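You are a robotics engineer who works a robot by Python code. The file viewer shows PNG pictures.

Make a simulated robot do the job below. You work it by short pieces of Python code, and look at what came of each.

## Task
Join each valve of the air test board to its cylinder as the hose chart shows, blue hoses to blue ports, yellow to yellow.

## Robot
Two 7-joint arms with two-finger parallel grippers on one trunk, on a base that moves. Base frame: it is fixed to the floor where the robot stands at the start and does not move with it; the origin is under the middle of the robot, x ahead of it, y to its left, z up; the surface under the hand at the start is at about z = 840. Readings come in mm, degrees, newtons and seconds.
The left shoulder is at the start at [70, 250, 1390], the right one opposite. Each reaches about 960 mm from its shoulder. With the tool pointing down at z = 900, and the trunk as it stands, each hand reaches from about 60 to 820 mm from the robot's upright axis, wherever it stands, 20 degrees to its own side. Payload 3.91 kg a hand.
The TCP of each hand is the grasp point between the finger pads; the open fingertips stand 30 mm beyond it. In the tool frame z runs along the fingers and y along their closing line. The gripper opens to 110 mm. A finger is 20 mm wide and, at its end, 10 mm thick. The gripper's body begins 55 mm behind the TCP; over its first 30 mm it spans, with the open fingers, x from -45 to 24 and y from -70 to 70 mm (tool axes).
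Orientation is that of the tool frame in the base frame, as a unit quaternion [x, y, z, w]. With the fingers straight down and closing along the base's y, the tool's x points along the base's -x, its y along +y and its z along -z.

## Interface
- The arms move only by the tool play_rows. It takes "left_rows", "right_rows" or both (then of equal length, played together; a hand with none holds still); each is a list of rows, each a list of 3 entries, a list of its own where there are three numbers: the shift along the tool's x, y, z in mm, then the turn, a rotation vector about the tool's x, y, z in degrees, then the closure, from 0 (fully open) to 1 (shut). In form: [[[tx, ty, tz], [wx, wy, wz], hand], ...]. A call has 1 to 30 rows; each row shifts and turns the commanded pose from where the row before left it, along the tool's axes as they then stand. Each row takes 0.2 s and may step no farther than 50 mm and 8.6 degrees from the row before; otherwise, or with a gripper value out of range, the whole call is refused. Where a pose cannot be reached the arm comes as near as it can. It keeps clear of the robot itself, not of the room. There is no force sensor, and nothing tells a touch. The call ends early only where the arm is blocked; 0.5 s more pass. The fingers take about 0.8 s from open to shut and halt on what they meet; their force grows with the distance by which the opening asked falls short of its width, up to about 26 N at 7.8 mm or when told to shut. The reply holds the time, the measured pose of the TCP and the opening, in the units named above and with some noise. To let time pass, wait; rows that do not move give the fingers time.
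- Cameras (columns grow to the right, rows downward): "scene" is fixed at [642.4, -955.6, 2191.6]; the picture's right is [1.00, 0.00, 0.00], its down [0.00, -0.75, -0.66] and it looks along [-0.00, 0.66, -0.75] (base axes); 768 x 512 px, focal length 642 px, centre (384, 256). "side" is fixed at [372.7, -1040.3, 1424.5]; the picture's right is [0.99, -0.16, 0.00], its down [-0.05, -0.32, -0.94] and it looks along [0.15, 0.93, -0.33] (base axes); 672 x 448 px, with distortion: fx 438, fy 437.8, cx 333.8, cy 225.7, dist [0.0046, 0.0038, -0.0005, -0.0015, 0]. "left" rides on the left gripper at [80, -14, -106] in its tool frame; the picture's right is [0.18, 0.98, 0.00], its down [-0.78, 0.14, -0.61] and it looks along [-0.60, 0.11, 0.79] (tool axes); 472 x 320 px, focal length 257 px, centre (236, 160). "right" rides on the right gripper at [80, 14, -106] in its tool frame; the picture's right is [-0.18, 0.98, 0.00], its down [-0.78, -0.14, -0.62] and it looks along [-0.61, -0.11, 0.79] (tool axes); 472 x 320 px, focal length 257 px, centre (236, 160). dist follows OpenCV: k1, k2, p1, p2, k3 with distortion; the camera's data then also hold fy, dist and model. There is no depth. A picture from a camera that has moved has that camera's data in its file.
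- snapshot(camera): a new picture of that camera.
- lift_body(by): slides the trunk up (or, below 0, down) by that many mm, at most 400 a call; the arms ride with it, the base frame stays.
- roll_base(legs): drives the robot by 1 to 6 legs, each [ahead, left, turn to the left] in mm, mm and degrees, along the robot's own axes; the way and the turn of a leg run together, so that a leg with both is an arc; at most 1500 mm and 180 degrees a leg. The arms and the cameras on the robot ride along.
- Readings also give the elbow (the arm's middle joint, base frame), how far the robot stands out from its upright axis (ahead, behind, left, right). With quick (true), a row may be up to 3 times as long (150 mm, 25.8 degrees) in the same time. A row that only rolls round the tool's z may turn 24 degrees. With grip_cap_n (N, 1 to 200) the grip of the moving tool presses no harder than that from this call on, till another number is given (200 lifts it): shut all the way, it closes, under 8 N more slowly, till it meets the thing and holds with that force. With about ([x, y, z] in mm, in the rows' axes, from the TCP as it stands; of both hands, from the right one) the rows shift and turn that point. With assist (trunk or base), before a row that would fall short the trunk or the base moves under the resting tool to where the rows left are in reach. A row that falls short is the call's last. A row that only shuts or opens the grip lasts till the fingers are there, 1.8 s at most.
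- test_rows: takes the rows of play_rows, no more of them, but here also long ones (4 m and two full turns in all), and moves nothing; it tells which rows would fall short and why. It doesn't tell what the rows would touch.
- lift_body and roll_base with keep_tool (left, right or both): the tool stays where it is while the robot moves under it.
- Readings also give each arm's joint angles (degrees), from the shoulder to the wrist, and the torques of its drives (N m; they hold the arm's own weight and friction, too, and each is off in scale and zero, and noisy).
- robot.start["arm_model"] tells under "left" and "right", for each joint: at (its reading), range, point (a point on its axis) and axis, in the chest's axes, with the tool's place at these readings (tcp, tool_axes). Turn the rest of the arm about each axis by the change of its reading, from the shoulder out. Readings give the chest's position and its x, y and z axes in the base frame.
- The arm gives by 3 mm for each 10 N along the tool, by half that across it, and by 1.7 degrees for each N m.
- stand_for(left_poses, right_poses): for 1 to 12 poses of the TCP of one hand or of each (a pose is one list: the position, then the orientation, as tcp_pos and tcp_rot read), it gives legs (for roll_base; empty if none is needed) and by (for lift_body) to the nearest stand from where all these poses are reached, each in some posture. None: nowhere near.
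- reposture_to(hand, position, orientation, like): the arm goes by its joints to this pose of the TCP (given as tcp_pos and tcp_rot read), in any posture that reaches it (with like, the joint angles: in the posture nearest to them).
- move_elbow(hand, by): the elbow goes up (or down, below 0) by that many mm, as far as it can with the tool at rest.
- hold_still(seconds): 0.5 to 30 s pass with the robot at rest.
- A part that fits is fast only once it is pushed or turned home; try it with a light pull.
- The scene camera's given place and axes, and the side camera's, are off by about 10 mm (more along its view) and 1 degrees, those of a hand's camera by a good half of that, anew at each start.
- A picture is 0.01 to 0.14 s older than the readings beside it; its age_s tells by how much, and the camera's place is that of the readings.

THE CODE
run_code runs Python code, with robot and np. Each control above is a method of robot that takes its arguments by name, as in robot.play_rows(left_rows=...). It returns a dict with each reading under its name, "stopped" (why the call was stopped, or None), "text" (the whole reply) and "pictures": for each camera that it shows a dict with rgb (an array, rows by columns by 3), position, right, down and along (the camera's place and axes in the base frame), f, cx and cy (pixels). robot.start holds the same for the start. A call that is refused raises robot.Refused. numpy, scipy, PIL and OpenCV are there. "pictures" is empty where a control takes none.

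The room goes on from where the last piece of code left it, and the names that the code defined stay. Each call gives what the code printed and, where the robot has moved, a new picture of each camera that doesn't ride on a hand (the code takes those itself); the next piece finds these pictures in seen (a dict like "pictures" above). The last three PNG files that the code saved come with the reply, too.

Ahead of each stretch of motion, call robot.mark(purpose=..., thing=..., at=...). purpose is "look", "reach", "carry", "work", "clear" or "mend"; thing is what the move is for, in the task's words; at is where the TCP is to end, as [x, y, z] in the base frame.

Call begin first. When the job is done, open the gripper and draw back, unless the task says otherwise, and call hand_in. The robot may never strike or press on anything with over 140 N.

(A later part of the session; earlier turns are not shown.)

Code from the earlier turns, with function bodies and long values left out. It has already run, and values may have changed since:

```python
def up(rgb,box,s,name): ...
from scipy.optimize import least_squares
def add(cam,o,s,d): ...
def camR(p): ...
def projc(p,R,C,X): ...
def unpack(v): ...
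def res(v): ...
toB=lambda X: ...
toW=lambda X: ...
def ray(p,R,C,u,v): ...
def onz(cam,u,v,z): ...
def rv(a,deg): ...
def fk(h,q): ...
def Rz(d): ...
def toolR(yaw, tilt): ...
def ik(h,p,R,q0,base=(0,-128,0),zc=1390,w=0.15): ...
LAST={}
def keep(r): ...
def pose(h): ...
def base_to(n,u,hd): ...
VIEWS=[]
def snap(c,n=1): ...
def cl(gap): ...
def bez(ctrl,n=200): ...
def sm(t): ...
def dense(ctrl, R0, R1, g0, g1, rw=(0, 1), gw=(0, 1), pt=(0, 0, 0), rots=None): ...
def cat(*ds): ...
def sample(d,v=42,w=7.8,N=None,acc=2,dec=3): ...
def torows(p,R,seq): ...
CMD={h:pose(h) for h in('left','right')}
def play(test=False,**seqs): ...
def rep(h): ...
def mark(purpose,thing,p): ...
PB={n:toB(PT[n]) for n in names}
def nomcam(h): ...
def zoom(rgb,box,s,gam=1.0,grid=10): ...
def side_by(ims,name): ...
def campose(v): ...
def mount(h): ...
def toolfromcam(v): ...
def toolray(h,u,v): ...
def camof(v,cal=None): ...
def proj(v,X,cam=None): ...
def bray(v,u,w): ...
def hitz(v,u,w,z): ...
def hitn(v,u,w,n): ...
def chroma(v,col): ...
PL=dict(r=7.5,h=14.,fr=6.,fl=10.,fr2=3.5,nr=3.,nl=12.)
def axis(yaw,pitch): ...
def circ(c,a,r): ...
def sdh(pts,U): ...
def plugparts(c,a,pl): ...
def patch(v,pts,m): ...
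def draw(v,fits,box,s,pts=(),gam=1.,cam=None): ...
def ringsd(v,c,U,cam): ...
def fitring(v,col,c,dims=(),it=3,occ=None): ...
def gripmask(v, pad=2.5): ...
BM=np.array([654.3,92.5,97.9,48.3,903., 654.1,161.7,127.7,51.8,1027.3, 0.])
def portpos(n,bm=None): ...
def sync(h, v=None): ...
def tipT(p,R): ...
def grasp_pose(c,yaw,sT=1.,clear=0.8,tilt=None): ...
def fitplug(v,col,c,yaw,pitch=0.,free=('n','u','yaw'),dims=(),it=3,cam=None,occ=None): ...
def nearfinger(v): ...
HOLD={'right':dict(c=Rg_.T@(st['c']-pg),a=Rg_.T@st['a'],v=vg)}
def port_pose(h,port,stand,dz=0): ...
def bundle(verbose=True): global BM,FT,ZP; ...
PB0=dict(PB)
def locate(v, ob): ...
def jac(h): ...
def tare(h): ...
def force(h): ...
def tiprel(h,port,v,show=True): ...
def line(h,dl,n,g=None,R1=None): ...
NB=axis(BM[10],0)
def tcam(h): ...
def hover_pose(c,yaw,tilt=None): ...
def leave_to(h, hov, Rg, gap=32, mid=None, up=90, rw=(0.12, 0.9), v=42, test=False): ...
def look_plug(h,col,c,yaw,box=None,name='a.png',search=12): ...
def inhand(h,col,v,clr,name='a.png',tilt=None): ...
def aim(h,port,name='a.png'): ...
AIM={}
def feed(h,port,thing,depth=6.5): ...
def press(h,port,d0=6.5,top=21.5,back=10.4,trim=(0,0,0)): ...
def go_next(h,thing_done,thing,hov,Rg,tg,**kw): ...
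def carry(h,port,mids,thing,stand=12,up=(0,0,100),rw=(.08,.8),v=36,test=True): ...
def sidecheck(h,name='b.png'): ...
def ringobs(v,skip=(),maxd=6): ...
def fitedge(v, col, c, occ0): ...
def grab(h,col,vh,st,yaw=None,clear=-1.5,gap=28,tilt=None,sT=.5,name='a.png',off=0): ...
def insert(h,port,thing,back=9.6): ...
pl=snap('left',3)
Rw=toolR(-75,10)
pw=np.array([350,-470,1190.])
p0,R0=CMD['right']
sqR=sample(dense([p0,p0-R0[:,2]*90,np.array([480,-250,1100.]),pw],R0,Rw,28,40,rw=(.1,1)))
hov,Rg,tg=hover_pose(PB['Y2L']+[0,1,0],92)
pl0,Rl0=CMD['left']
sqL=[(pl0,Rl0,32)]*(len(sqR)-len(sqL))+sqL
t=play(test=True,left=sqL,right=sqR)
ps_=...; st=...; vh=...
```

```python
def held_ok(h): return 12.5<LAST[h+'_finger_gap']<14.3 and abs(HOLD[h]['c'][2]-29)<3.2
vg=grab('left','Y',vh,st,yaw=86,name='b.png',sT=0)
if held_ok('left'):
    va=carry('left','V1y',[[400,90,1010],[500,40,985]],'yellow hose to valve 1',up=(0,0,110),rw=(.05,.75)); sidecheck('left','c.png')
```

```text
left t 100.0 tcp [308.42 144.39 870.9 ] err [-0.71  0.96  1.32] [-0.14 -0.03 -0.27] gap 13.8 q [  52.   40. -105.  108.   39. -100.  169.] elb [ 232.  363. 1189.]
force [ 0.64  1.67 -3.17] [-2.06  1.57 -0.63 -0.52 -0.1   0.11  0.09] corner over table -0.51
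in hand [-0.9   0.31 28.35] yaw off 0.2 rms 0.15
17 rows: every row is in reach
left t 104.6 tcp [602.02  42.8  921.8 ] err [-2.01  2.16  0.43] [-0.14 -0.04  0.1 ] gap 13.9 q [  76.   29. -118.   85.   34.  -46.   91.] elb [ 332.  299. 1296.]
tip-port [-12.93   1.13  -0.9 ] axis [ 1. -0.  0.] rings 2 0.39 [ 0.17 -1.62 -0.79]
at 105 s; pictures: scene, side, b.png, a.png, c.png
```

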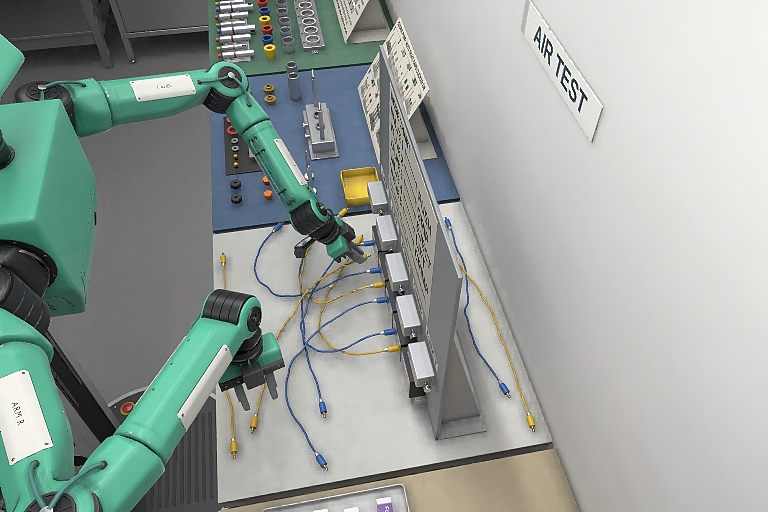

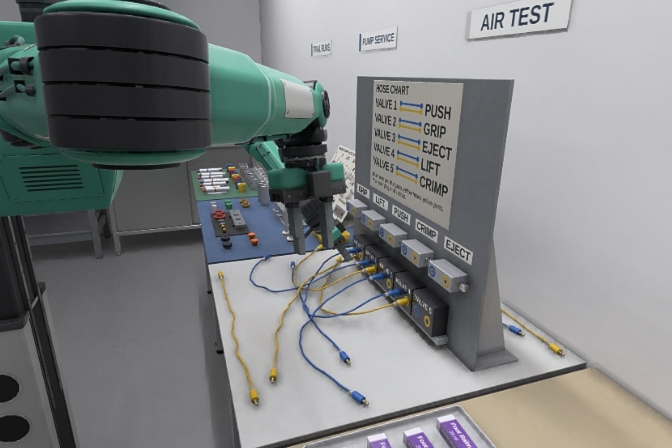

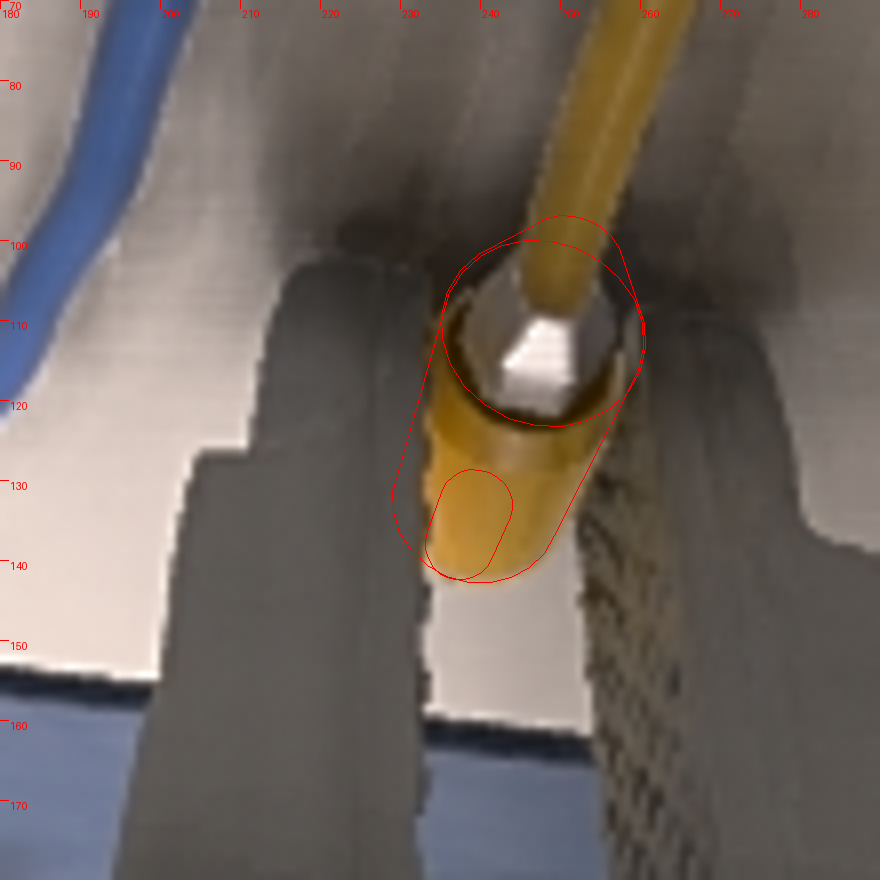

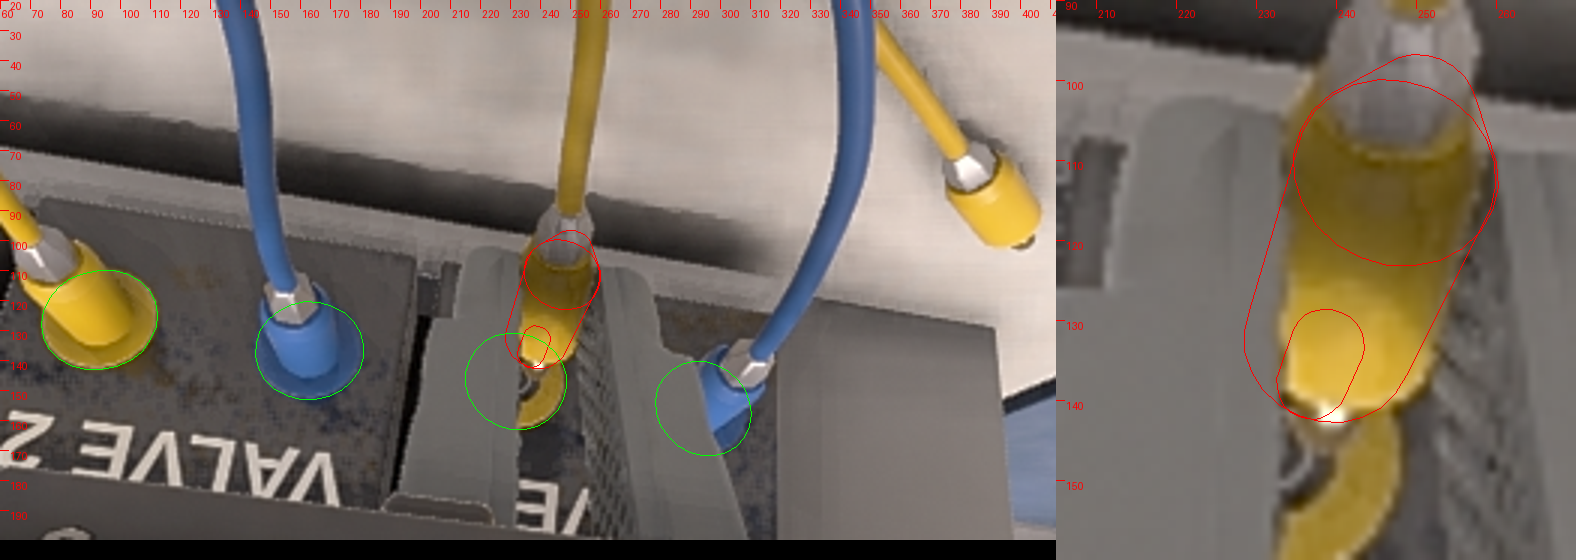

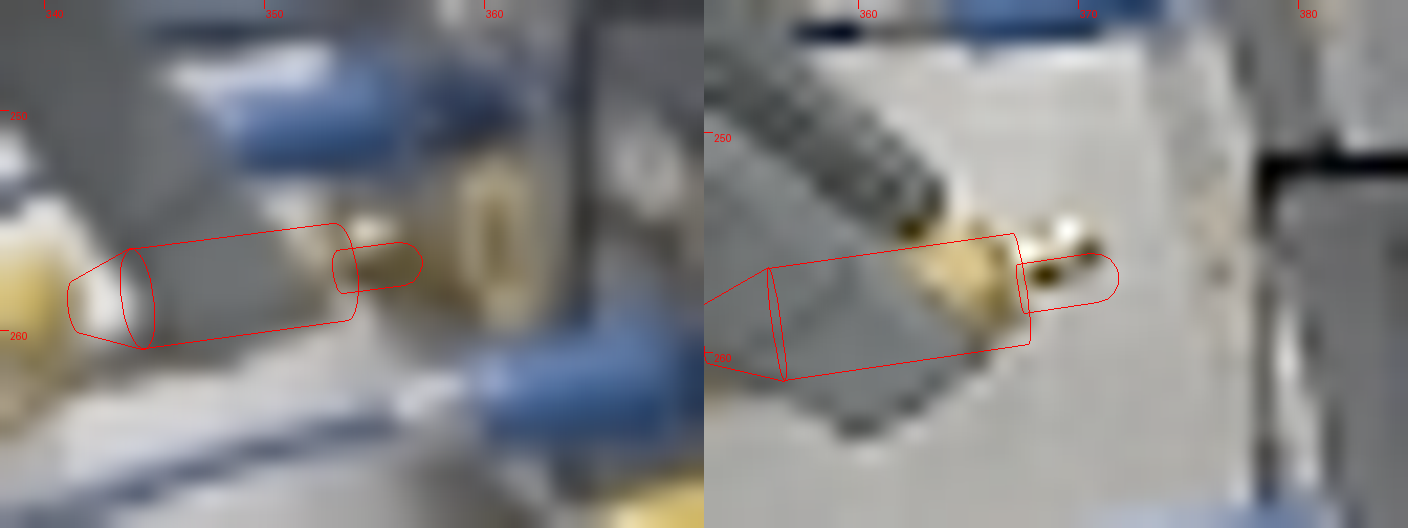

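```python
e,p,R,v=AIM['left']; cam=locate(va,ringobs(va,skip={'V1y'}))[2]
wside,wscene=VIEWS[-2],VIEWS[-1]; print(wside['cam'],wscene['cam'])
H=HOLD['left']; c0=p+R@H['c']; best=[]
for dz in(0,-1,-2,-3,1):
    st=fitplug(va,'Y',c0+[-2*dz-3,0,dz],BM[10],pitch=15,free=('n','u','pitch'),cam=cam,occ=nearfinger(va),it=4)
    hl=st['c']+st['a']*23.5
    print(dz,R.T@(st['c']-p),round(st['pitch'],1),round(st['rms'],3),proj(wscene,hl)[0]-[369.5,254.7],proj(wside,hl)[0]-[354.7,255.6]); best.append(st)
st=best[1]
side_by([draw(va,[st],(215,80,275,160),9,cam=cam,gam=.7),draw(wscene,[st],(353,244,378,268),24,gam=.7)],'a.png')
```

```text
side scene
0 [-9.59  0.76 34.41] 51.3 0.303 [ 1.56 -2.84] [ 1.96 -4.28]
-1 [-10.85   1.14  36.51] 52.2 0.308 [ 2.27 -2.86] [ 2.51 -4.16]
-2 [-16.76   1.95  41.85] 43.5 0.338 [ 6.13 -2.8 ] [ 5.58 -3.64]
-3 [-17.81   2.28  43.8 ] 41.5 0.342 [ 7.05 -2.63] [ 6.29 -3.29]
1 [-8.66  0.41 32.54] 51.1 0.304 [ 0.92 -2.89] [ 1.47 -4.46]
at 105 s; pictures: a.png
```

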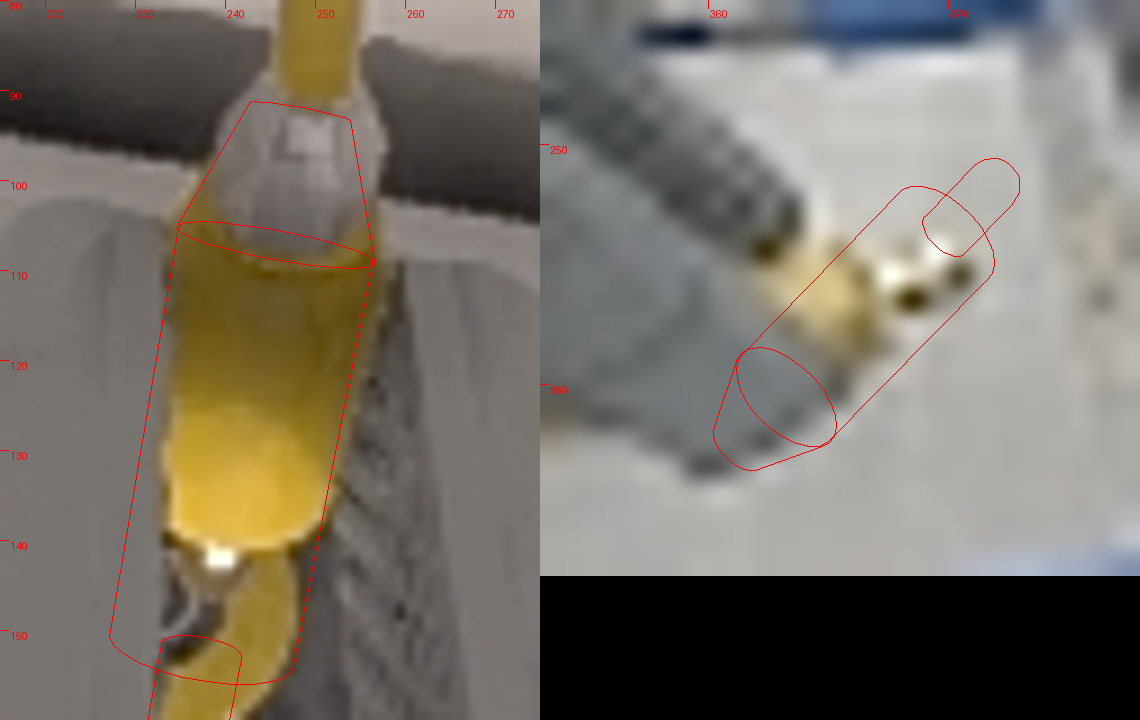

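```python
def repose(h,v,cam,p,R,front,rear,nip=None,hl=(),w0=(3,3,30)):
    H=HOLD[h]; p0=np.degrees(np.arctan2(H['a'][2],-H['a'][0]))
    def geo(x):
        t=np.radians(x[2]); c=np.array([x[0],0,x[1]]); a=np.array([-np.cos(t),0,np.sin(t)]); return c,a,p+R@c,R@a
    def f(x):
        c,a,cw,aw=geo(x); r=[(proj(v,circ(cw+aw*15,aw,6.85),cam)[:,1].max()-front)/.4,(proj(v,circ(cw-aw*15,aw,6.85),cam)[:,1].max()-rear)/.5]
        if nip: r.append((proj(v,plugparts(cw,aw,PL)[2],cam)[:,1].max()-nip)/.6)
        for w,uv in hl: r+=list((proj(w,cw+aw*23.5)[0]-uv)/.4)
        g=H['c']-H['a']*6; r+=[((c-a*6)[0]-g[0])/w0[0],((c-a*6)[2]-g[2])/w0[1],(x[2]-p0)/w0[2]]
        return np.array(r)
    s=least_squares(f,[H['c'][0],H['c'][2],p0-5]); c,a,cw,aw=geo(s.x); print('c',c,'tilt',s.x[2].round(1),'res',s.fun)
    return c,a,dict(PL,c=cw,a=aw)
c,a,mod=repose('left',va,cam,p,R,141.0,110.0,146.7,[(wscene,(369.5,254.7)),(wside,(354.7,255.7))])
print('tip-port',mod['c']+mod['a']*27-portpos('V1y'),'pitch',np.degrees(np.arcsin(mod['a'][2])))
side_by([draw(va,[mod],(215,80,275,160),9,cam=cam,gam=.7),draw(wscene,[mod],(353,244,378,268),22,gam=.7),draw(wside,[mod],(340,244,365,268),22,gam=.7)],'a.png')
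```

```text
c [ 2.58  0.   28.47] tilt 20.8 res [ 2.65 -0.81 -1.74 -0.67  3.22  0.82  0.94  1.39  0.47 -0.47]
tip-port [-16.52   1.21   3.53] pitch 14.07005429941168
at 105 s; pictures: a.png
```

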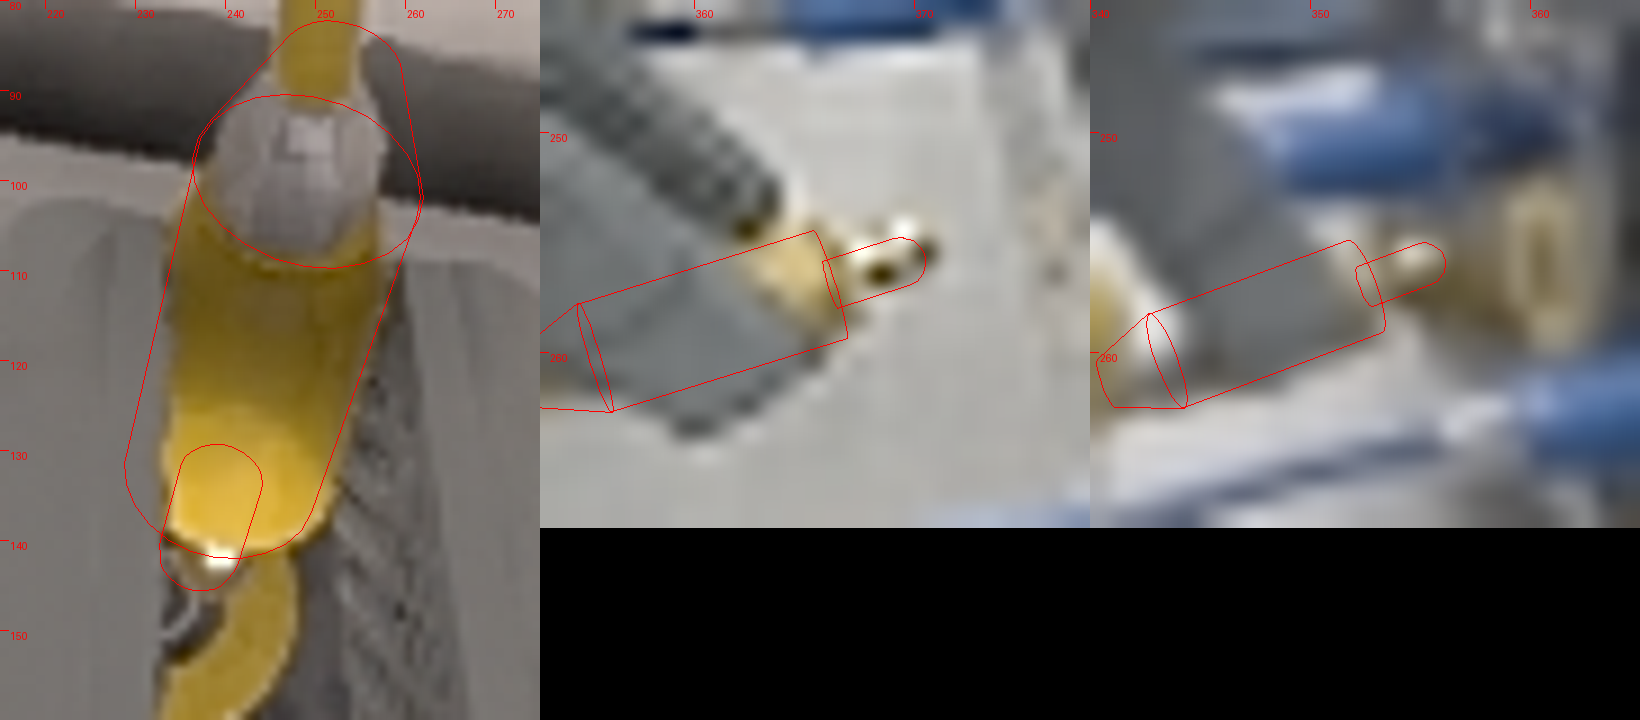

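```python
def geo(x):
    t,yw=np.radians(x[2]),np.radians(x[3]); c=np.array([x[0],x[4],x[1]]); a=np.array([-np.cos(t)*np.cos(yw),np.sin(yw),np.sin(t)*np.cos(yw)]); return c,a,p+R@c,R@a
def f(x):
    c,a,cw,aw=geo(x); r=[(proj(va,circ(cw+aw*15,aw,6.85),cam)[:,1].max()-141)/.5,(proj(va,circ(cw-aw*15,aw,6.85),cam)[:,1].max()-110)/.7]
    r+=list((proj(va,cw+aw*24,cam)[0]-[239,141.6])/.6)+[(proj(va,cw-aw*24,cam)[0][0]-249.3)/.6]
    for w,uv in [(wscene,(369.5,254.8)),(wside,(354.7,255.7))]: r+=list((proj(w,cw+aw*23.5)[0]-uv)/.4)
    r.append((c-a*5)[1]/.3); return np.array(r)
s=least_squares(f,[1,29,18,2,0]); c,a,cw,aw=geo(s.x); print(s.x,s.fun); mod=dict(PL,c=cw,a=aw)
print('tip-port',cw+aw*27-portpos('V1y'),'pitch',np.degrees(np.arcsin(aw[2])))
side_by([draw(va,[mod],(215,80,275,160),9,cam=cam,gam=.7),draw(wscene,[mod],(353,244,378,268),22,gam=.7),draw(wside,[mod],(340,244,365,268),22,gam=.7)],'a.png')
zoom(wscene['rgb'],(210,190,420,490),4).save('b.png')
```

```text
[ 2.14 29.27 21.32  3.98  0.09] [ 1.88 -0.68  1.12 -0.72  0.54 -0.18  2.05  0.91  0.8  -0.86]
tip-port [-15.7    3.17   2.88] pitch 13.532466413996337
at 105 s; pictures: a.png, b.png
```

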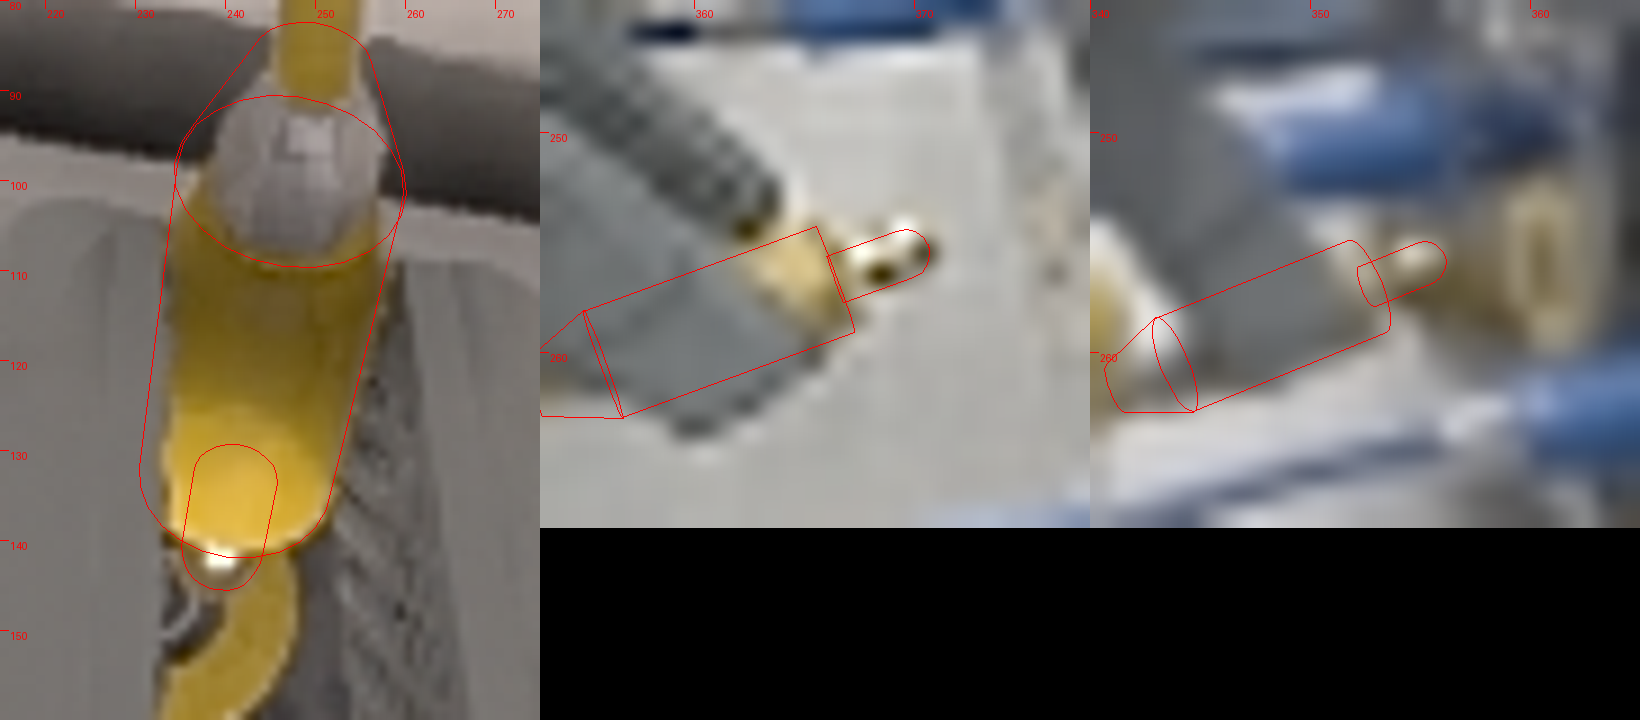

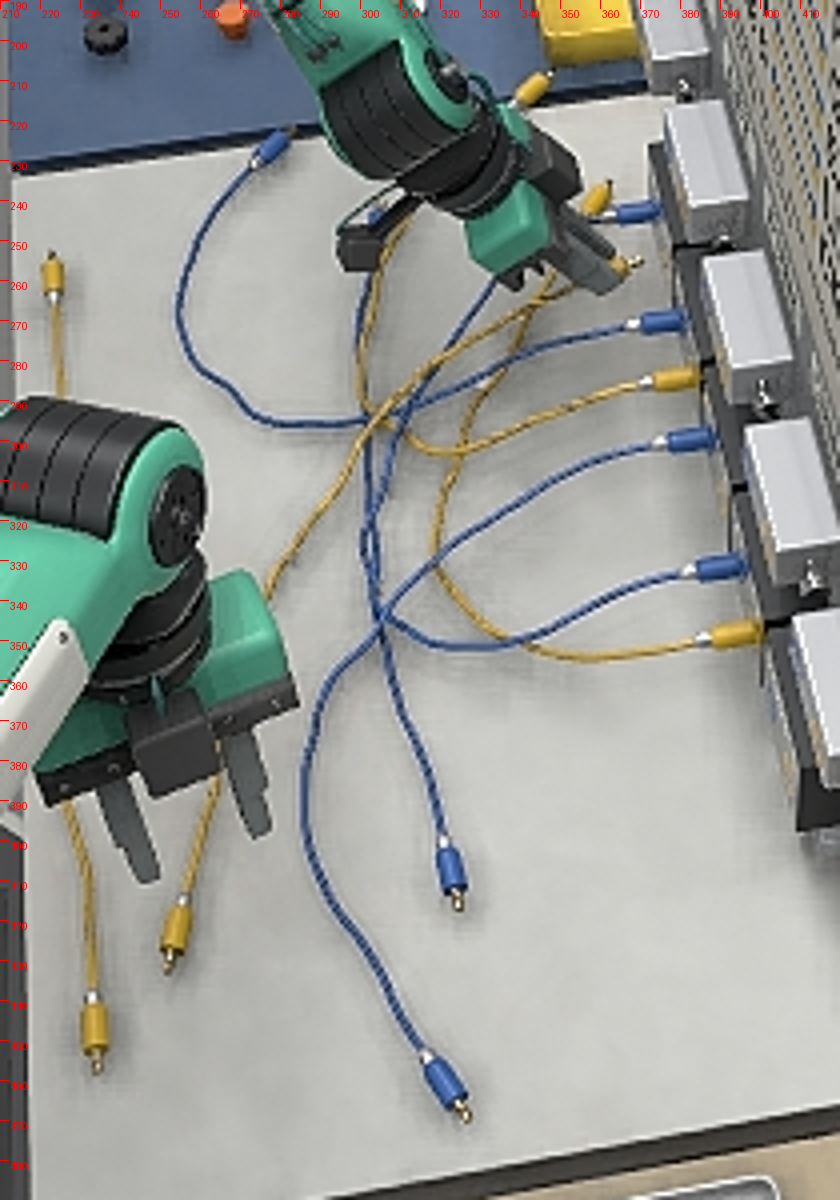

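```python
HOLD['left'].update(c=c,a=a,pitch=3.5)
def port_pose(h,port,stand,dz=0):
    H=HOLD[h]; a=H['a']; tilt=np.degrees(np.arctan2(a[2],-a[0]))+H.get('pitch',0); R=toolR(0,tilt); w=R@a
    R=Rz(BM[10]-np.degrees(np.arctan2(w[1],w[0])))@R
    tip=H['c']+a*(PL['h']+PL['nl']); return portpos(port)-axis(BM[10],0)*stand+[0,0,dz]-R@tip,R
CMD['left']=(p,R); tp,Rp=port_pose('left','V1y',4); tipl=c+a*27
mark('mend','yellow hose into valve 1',tp)
play(left=sample(dense([p+R@tipl,tp+Rp@tipl],R,Rp,0,0,pt=tipl),v=8,w=5,acc=1,dec=1))
va=aim('left','V1y'); sidecheck('left','b.png')
```

```text
left t 105.7 tcp [619.01  39.51 925.8 ] err [ 0.34 -1.68  1.39] [-0.11  0.21 -0.39] gap 13.8 q [  80.   26. -121.   78.   59.  -41.   70.] elb [ 347.  280. 1317.]
tip-port [-4.94 -1.87  0.3 ] axis [ 1.   -0.01  0.06] rings 3 0.22 [-0.63  0.03 -1.32]
at 106 s; pictures: scene, side, a.png, b.png
```

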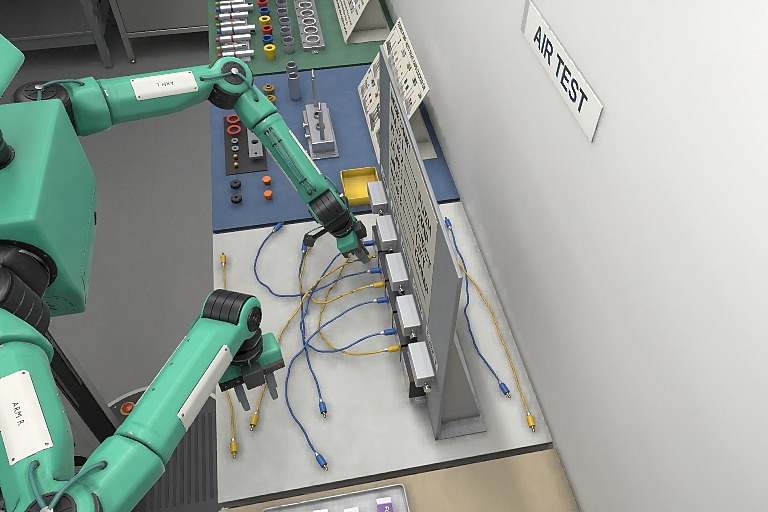

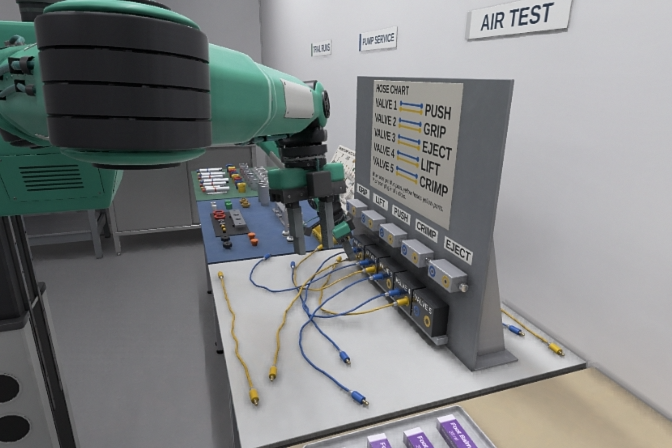

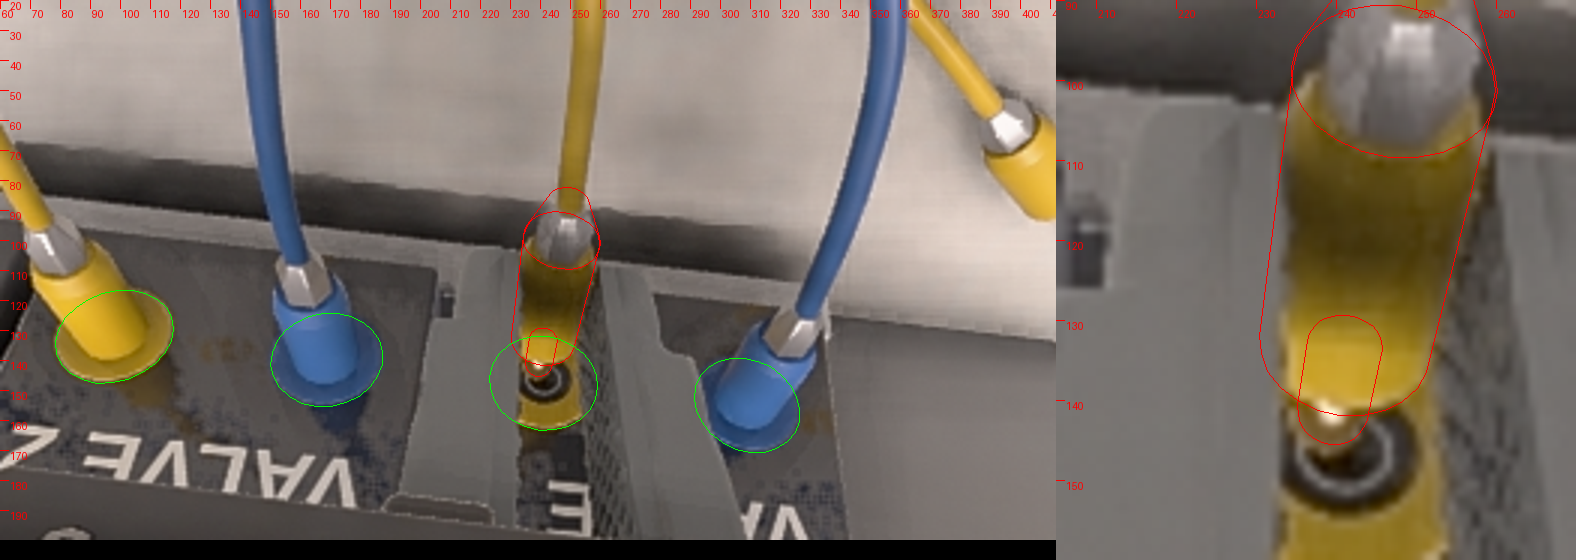

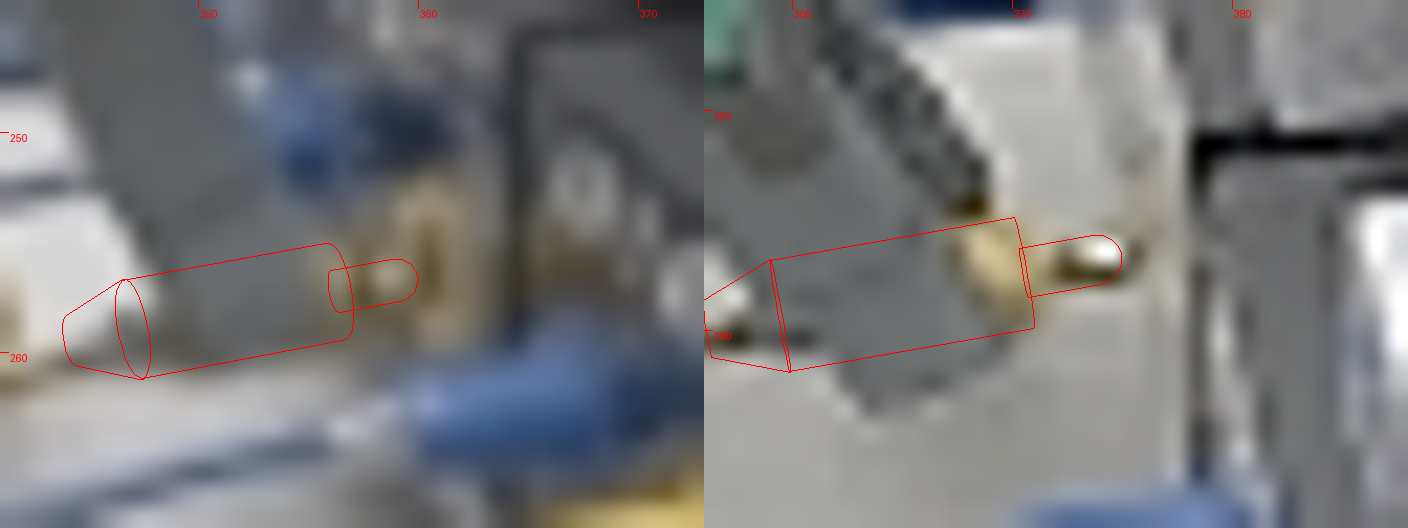

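```python
e,F=feed('left','V1y','yellow hose into valve 1',depth=6)
v=VIEWS[-1]; i1=zoom(v['rgb'],(205,80,275,165),8,.7); i1.save('a.png')
if e[0]>2 and abs(e[1])<2 and abs(e[2])<2:
    e,F=press('left','V1y',d0=6,top=21,back=9.5)
```

```text
left t 106.8 tcp [626.03  41.15 924.8 ] err [-2.63  0.    0.39] [-0.26  0.68  0.04] gap 13.7 q [  80.   25. -120.   76.   61.  -41.   68.] elb [ 347.  277. 1316.]
tip-port [ 1.84  0.43 -0.89] axis [ 1.   -0.    0.05] rings 2 0.23 [ 0.88 -0.97 -0.11]
force [ 9.45 -0.29 -2.79]
at 107 s; pictures: scene, side, a.png
```

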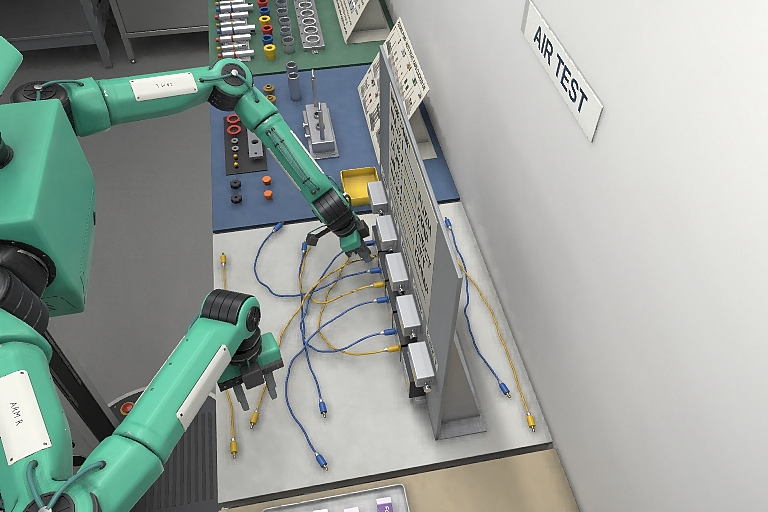

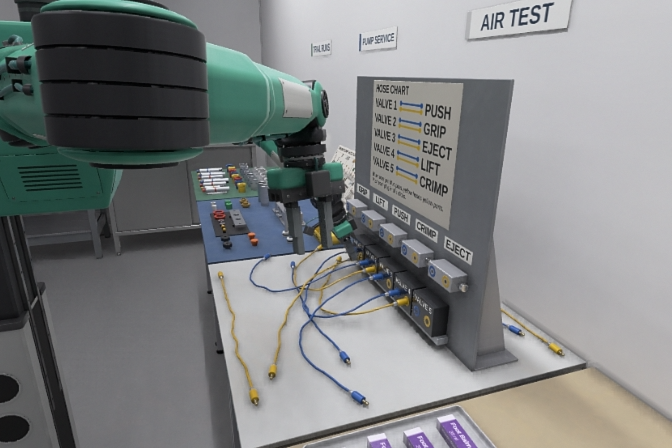

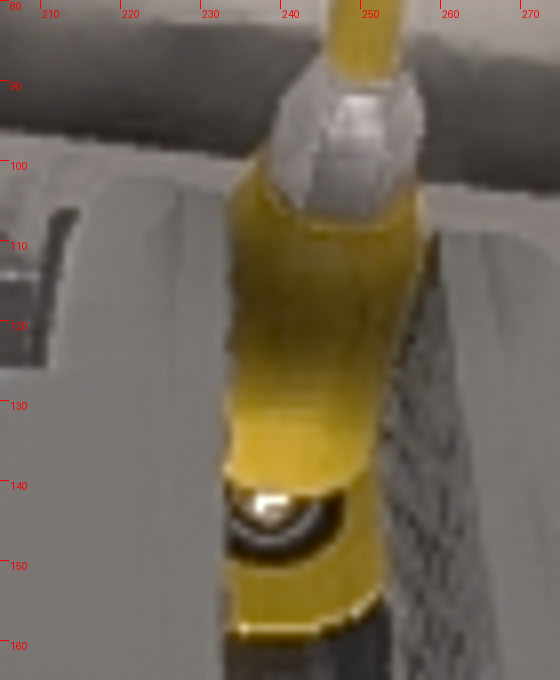

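```python
p0,R0=CMD['left']
play(left=[(p0+NB*x+[0,0,z],R0,0) for x,z in [(1,1.5),(4,2.2),(8,2.2),(12,2.2),(14,2.2)]])
v=snap('left',3); tiprel('left','V1y',v); print(force('left'))
w=snap('scene',3); side_by([zoom(v['rgb'],(205,80,275,165),8,.7),zoom(w['rgb'],(355,240,385,270),22,.7)],'a.png')
```

```text
left t 108.0 tcp [630.2   40.06 925.6 ] err [-12.46  -1.01  -1.01] [0.02 1.96 0.06] gap 13.8 q [  80.   24. -120.   73.   65.  -42.   64.] elb [ 351.  271. 1315.]
tip-port [ 5.72  0.46 -1.11] axis [ 1.   -0.    0.02] rings 2 0.22 [-0.72 -1.38 -0.96]
(array([29.76, -1.77, -6.04]), array([ 12.45,   0.68,   4.37, -11.04,  -3.28,   2.36,  -0.08]))
at 108 s; pictures: scene, side, a.png
```

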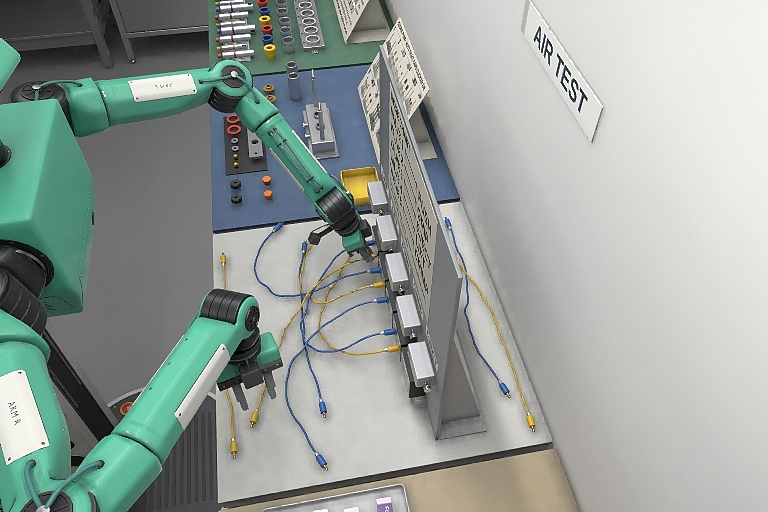

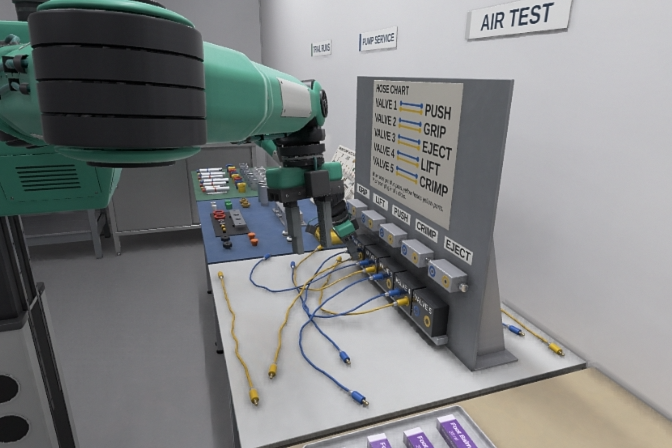

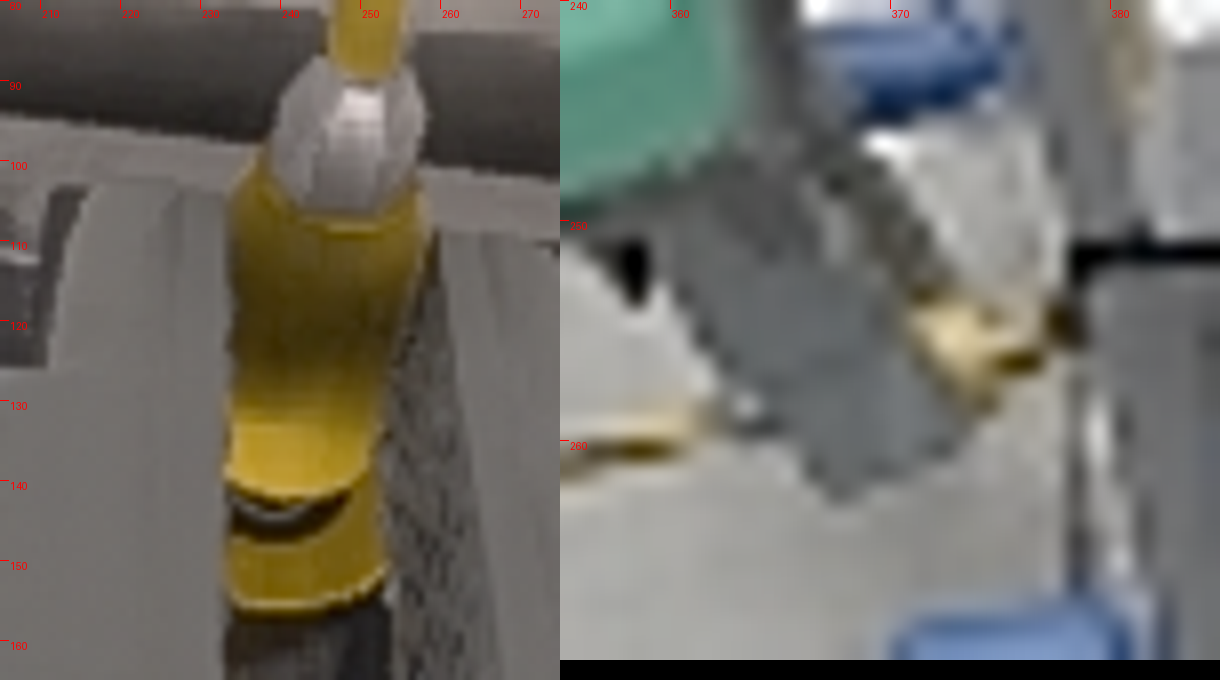

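```python
mark('mend','yellow hose into valve 1',CMD['left'][0]+[-9,0,3])
p0,R0=CMD['left']
play(left=[(p0+NB*x+[0,0,z],R0,0) for x,z in [(-5,0),(-9,1.5),(-9.5,3.2)]])
v=snap('left',3); tiprel('left','V1y',v); print(force('left'))
w=snap('scene',3); side_by([zoom(v['rgb'],(205,80,275,165),8,.7),zoom(w['rgb'],(355,240,385,270),22,.7)],'a.png')
```

```text
left t 109.0 tcp [629.29  42.26 928.6 ] err [-3.87  1.15 -1.21] [-0.19  1.26  0.04] gap 13.7 q [  80.   25. -120.   75.   63.  -42.   66.] elb [ 348.  276. 1316.]
tip-port [5.3  0.89 2.93] axis [ 1.   -0.    0.04] rings 3 0.28 [ 0.64 -1.55 -2.45]
(array([13.15, -0.52, -0.42]), array([ 6.51,  1.29,  2.84, -4.88, -1.6 ,  0.98, -0.11]))
at 109 s; pictures: scene, side, a.png
```

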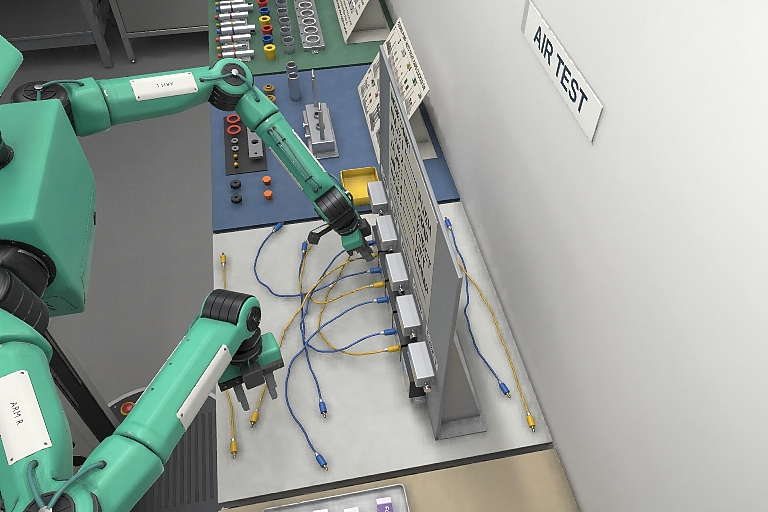

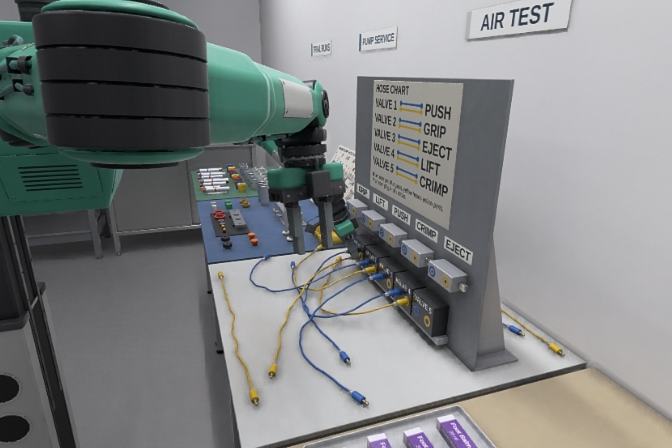

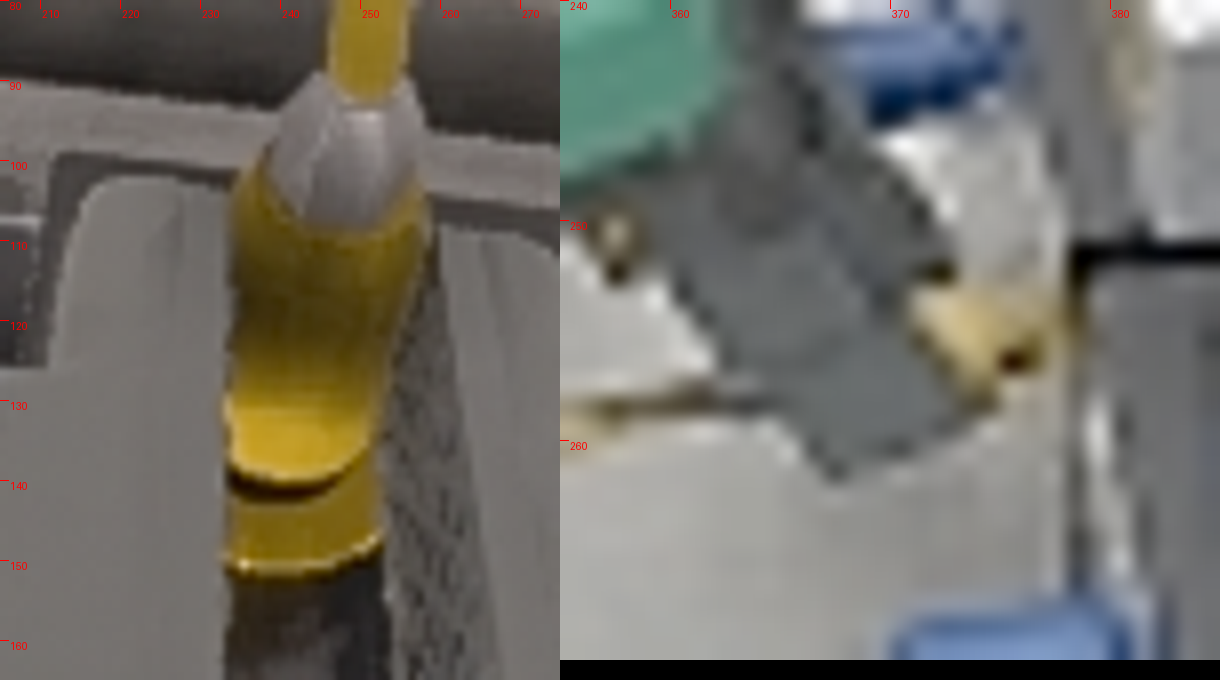

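```python
p0,R0=CMD['left']
play(left=[(p0+NB*x+[0,0,z],R0,0) for x,z in [(3,.4),(6,.8),(9,1),(10,1)]])
v=snap('left',3); tiprel('left','V1y',v); print(force('left'))
w=snap('scene',3); side_by([zoom(v['rgb'],(205,80,275,165),8,.7),zoom(w['rgb'],(355,240,385,270),22,.7)],'a.png')
```

```text
left t 109.9 tcp [634.71  41.35 929.6 ] err [-8.45  0.29 -1.21] [-0.08  1.61  0.29] gap 13.7 q [  80.   24. -120.   73.   65.  -41.   64.] elb [ 348.  270. 1316.]
tip-port [9.63 0.79 3.75] axis [ 1.   -0.    0.03] rings 3 0.14 [-0.05 -0.72  0.06]
(array([20.43, -1.48, -2.29]), array([10.45,  0.02,  3.74, -9.  , -2.26,  1.72, -0.22]))
at 110 s; pictures: scene, side, a.png
```

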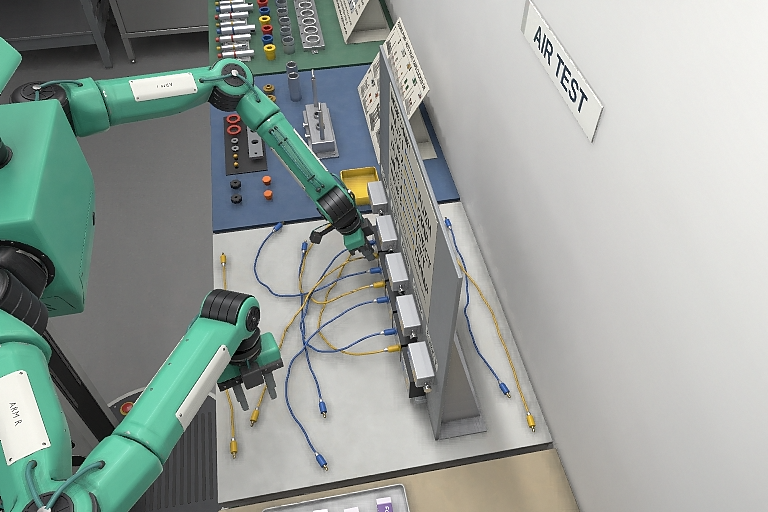

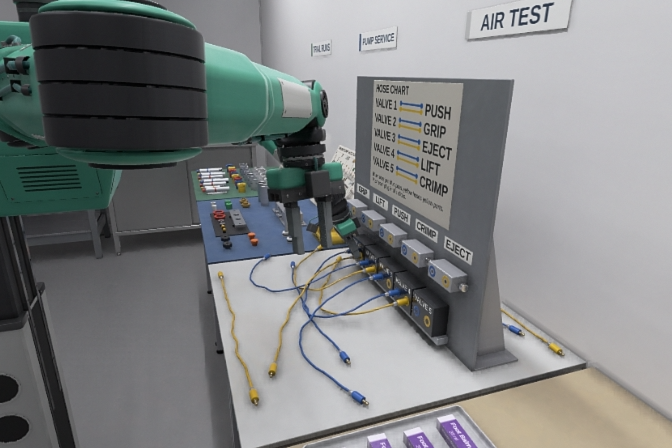

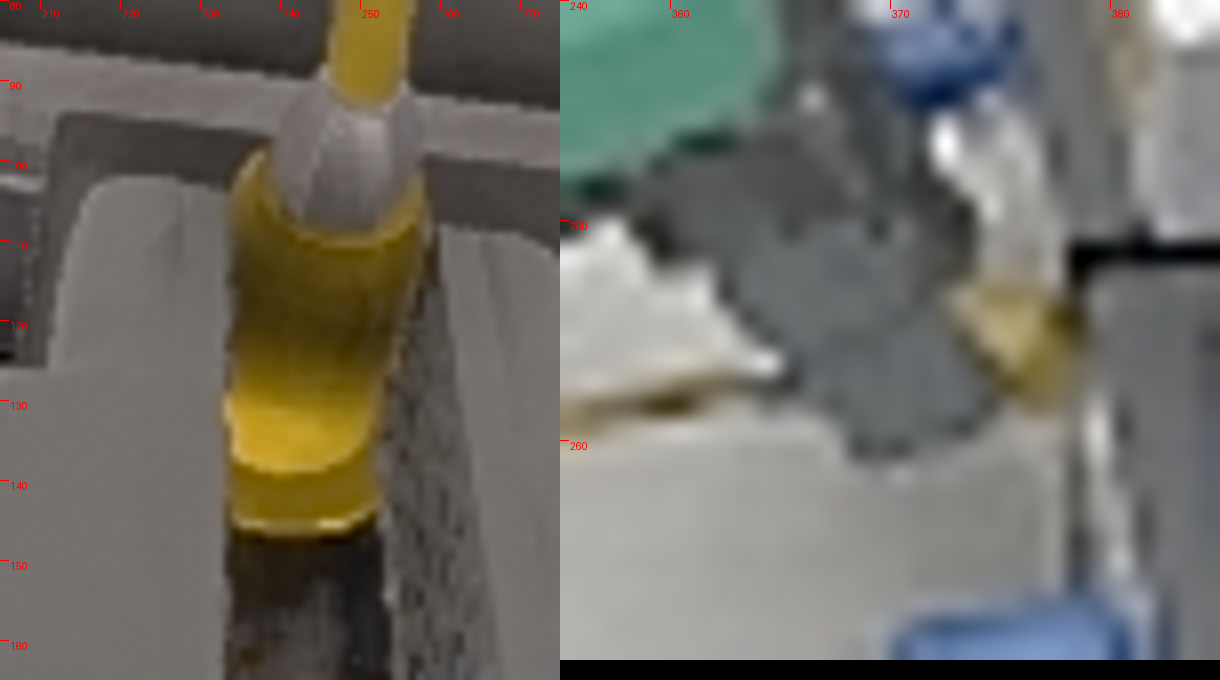

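```python
mark('work','yellow hose into valve 1',CMD['left'][0]-NB*12)
play(left=line('left',-NB*12.5+[0,0,-.8],3))
v=snap('left',3); tiprel('left','V1y',v); print(force('left'))
zoom(v['rgb'],(205,80,275,165),8,.7).save('a.png')
```

```text
left t 111.0 tcp [634.27  41.13 928.8 ] err [ 3.6  -0.   -1.21] [-0.04  0.18  0.34] gap 13.7 q [  80.   25. -120.   75.   62.  -41.   68.] elb [ 352.  273. 1315.]
tip-port [9.67 0.73 4.41] axis [1.   0.   0.05] rings 3 0.18 [ 0.96 -0.24 -1.28]
(array([ 1.48, -1.22, -1.5 ]), array([ 0.65, -0.47, -0.1 , -0.34, -0.03,  0.3 , -0.16]))
at 111 s; pictures: scene, side, a.png
```

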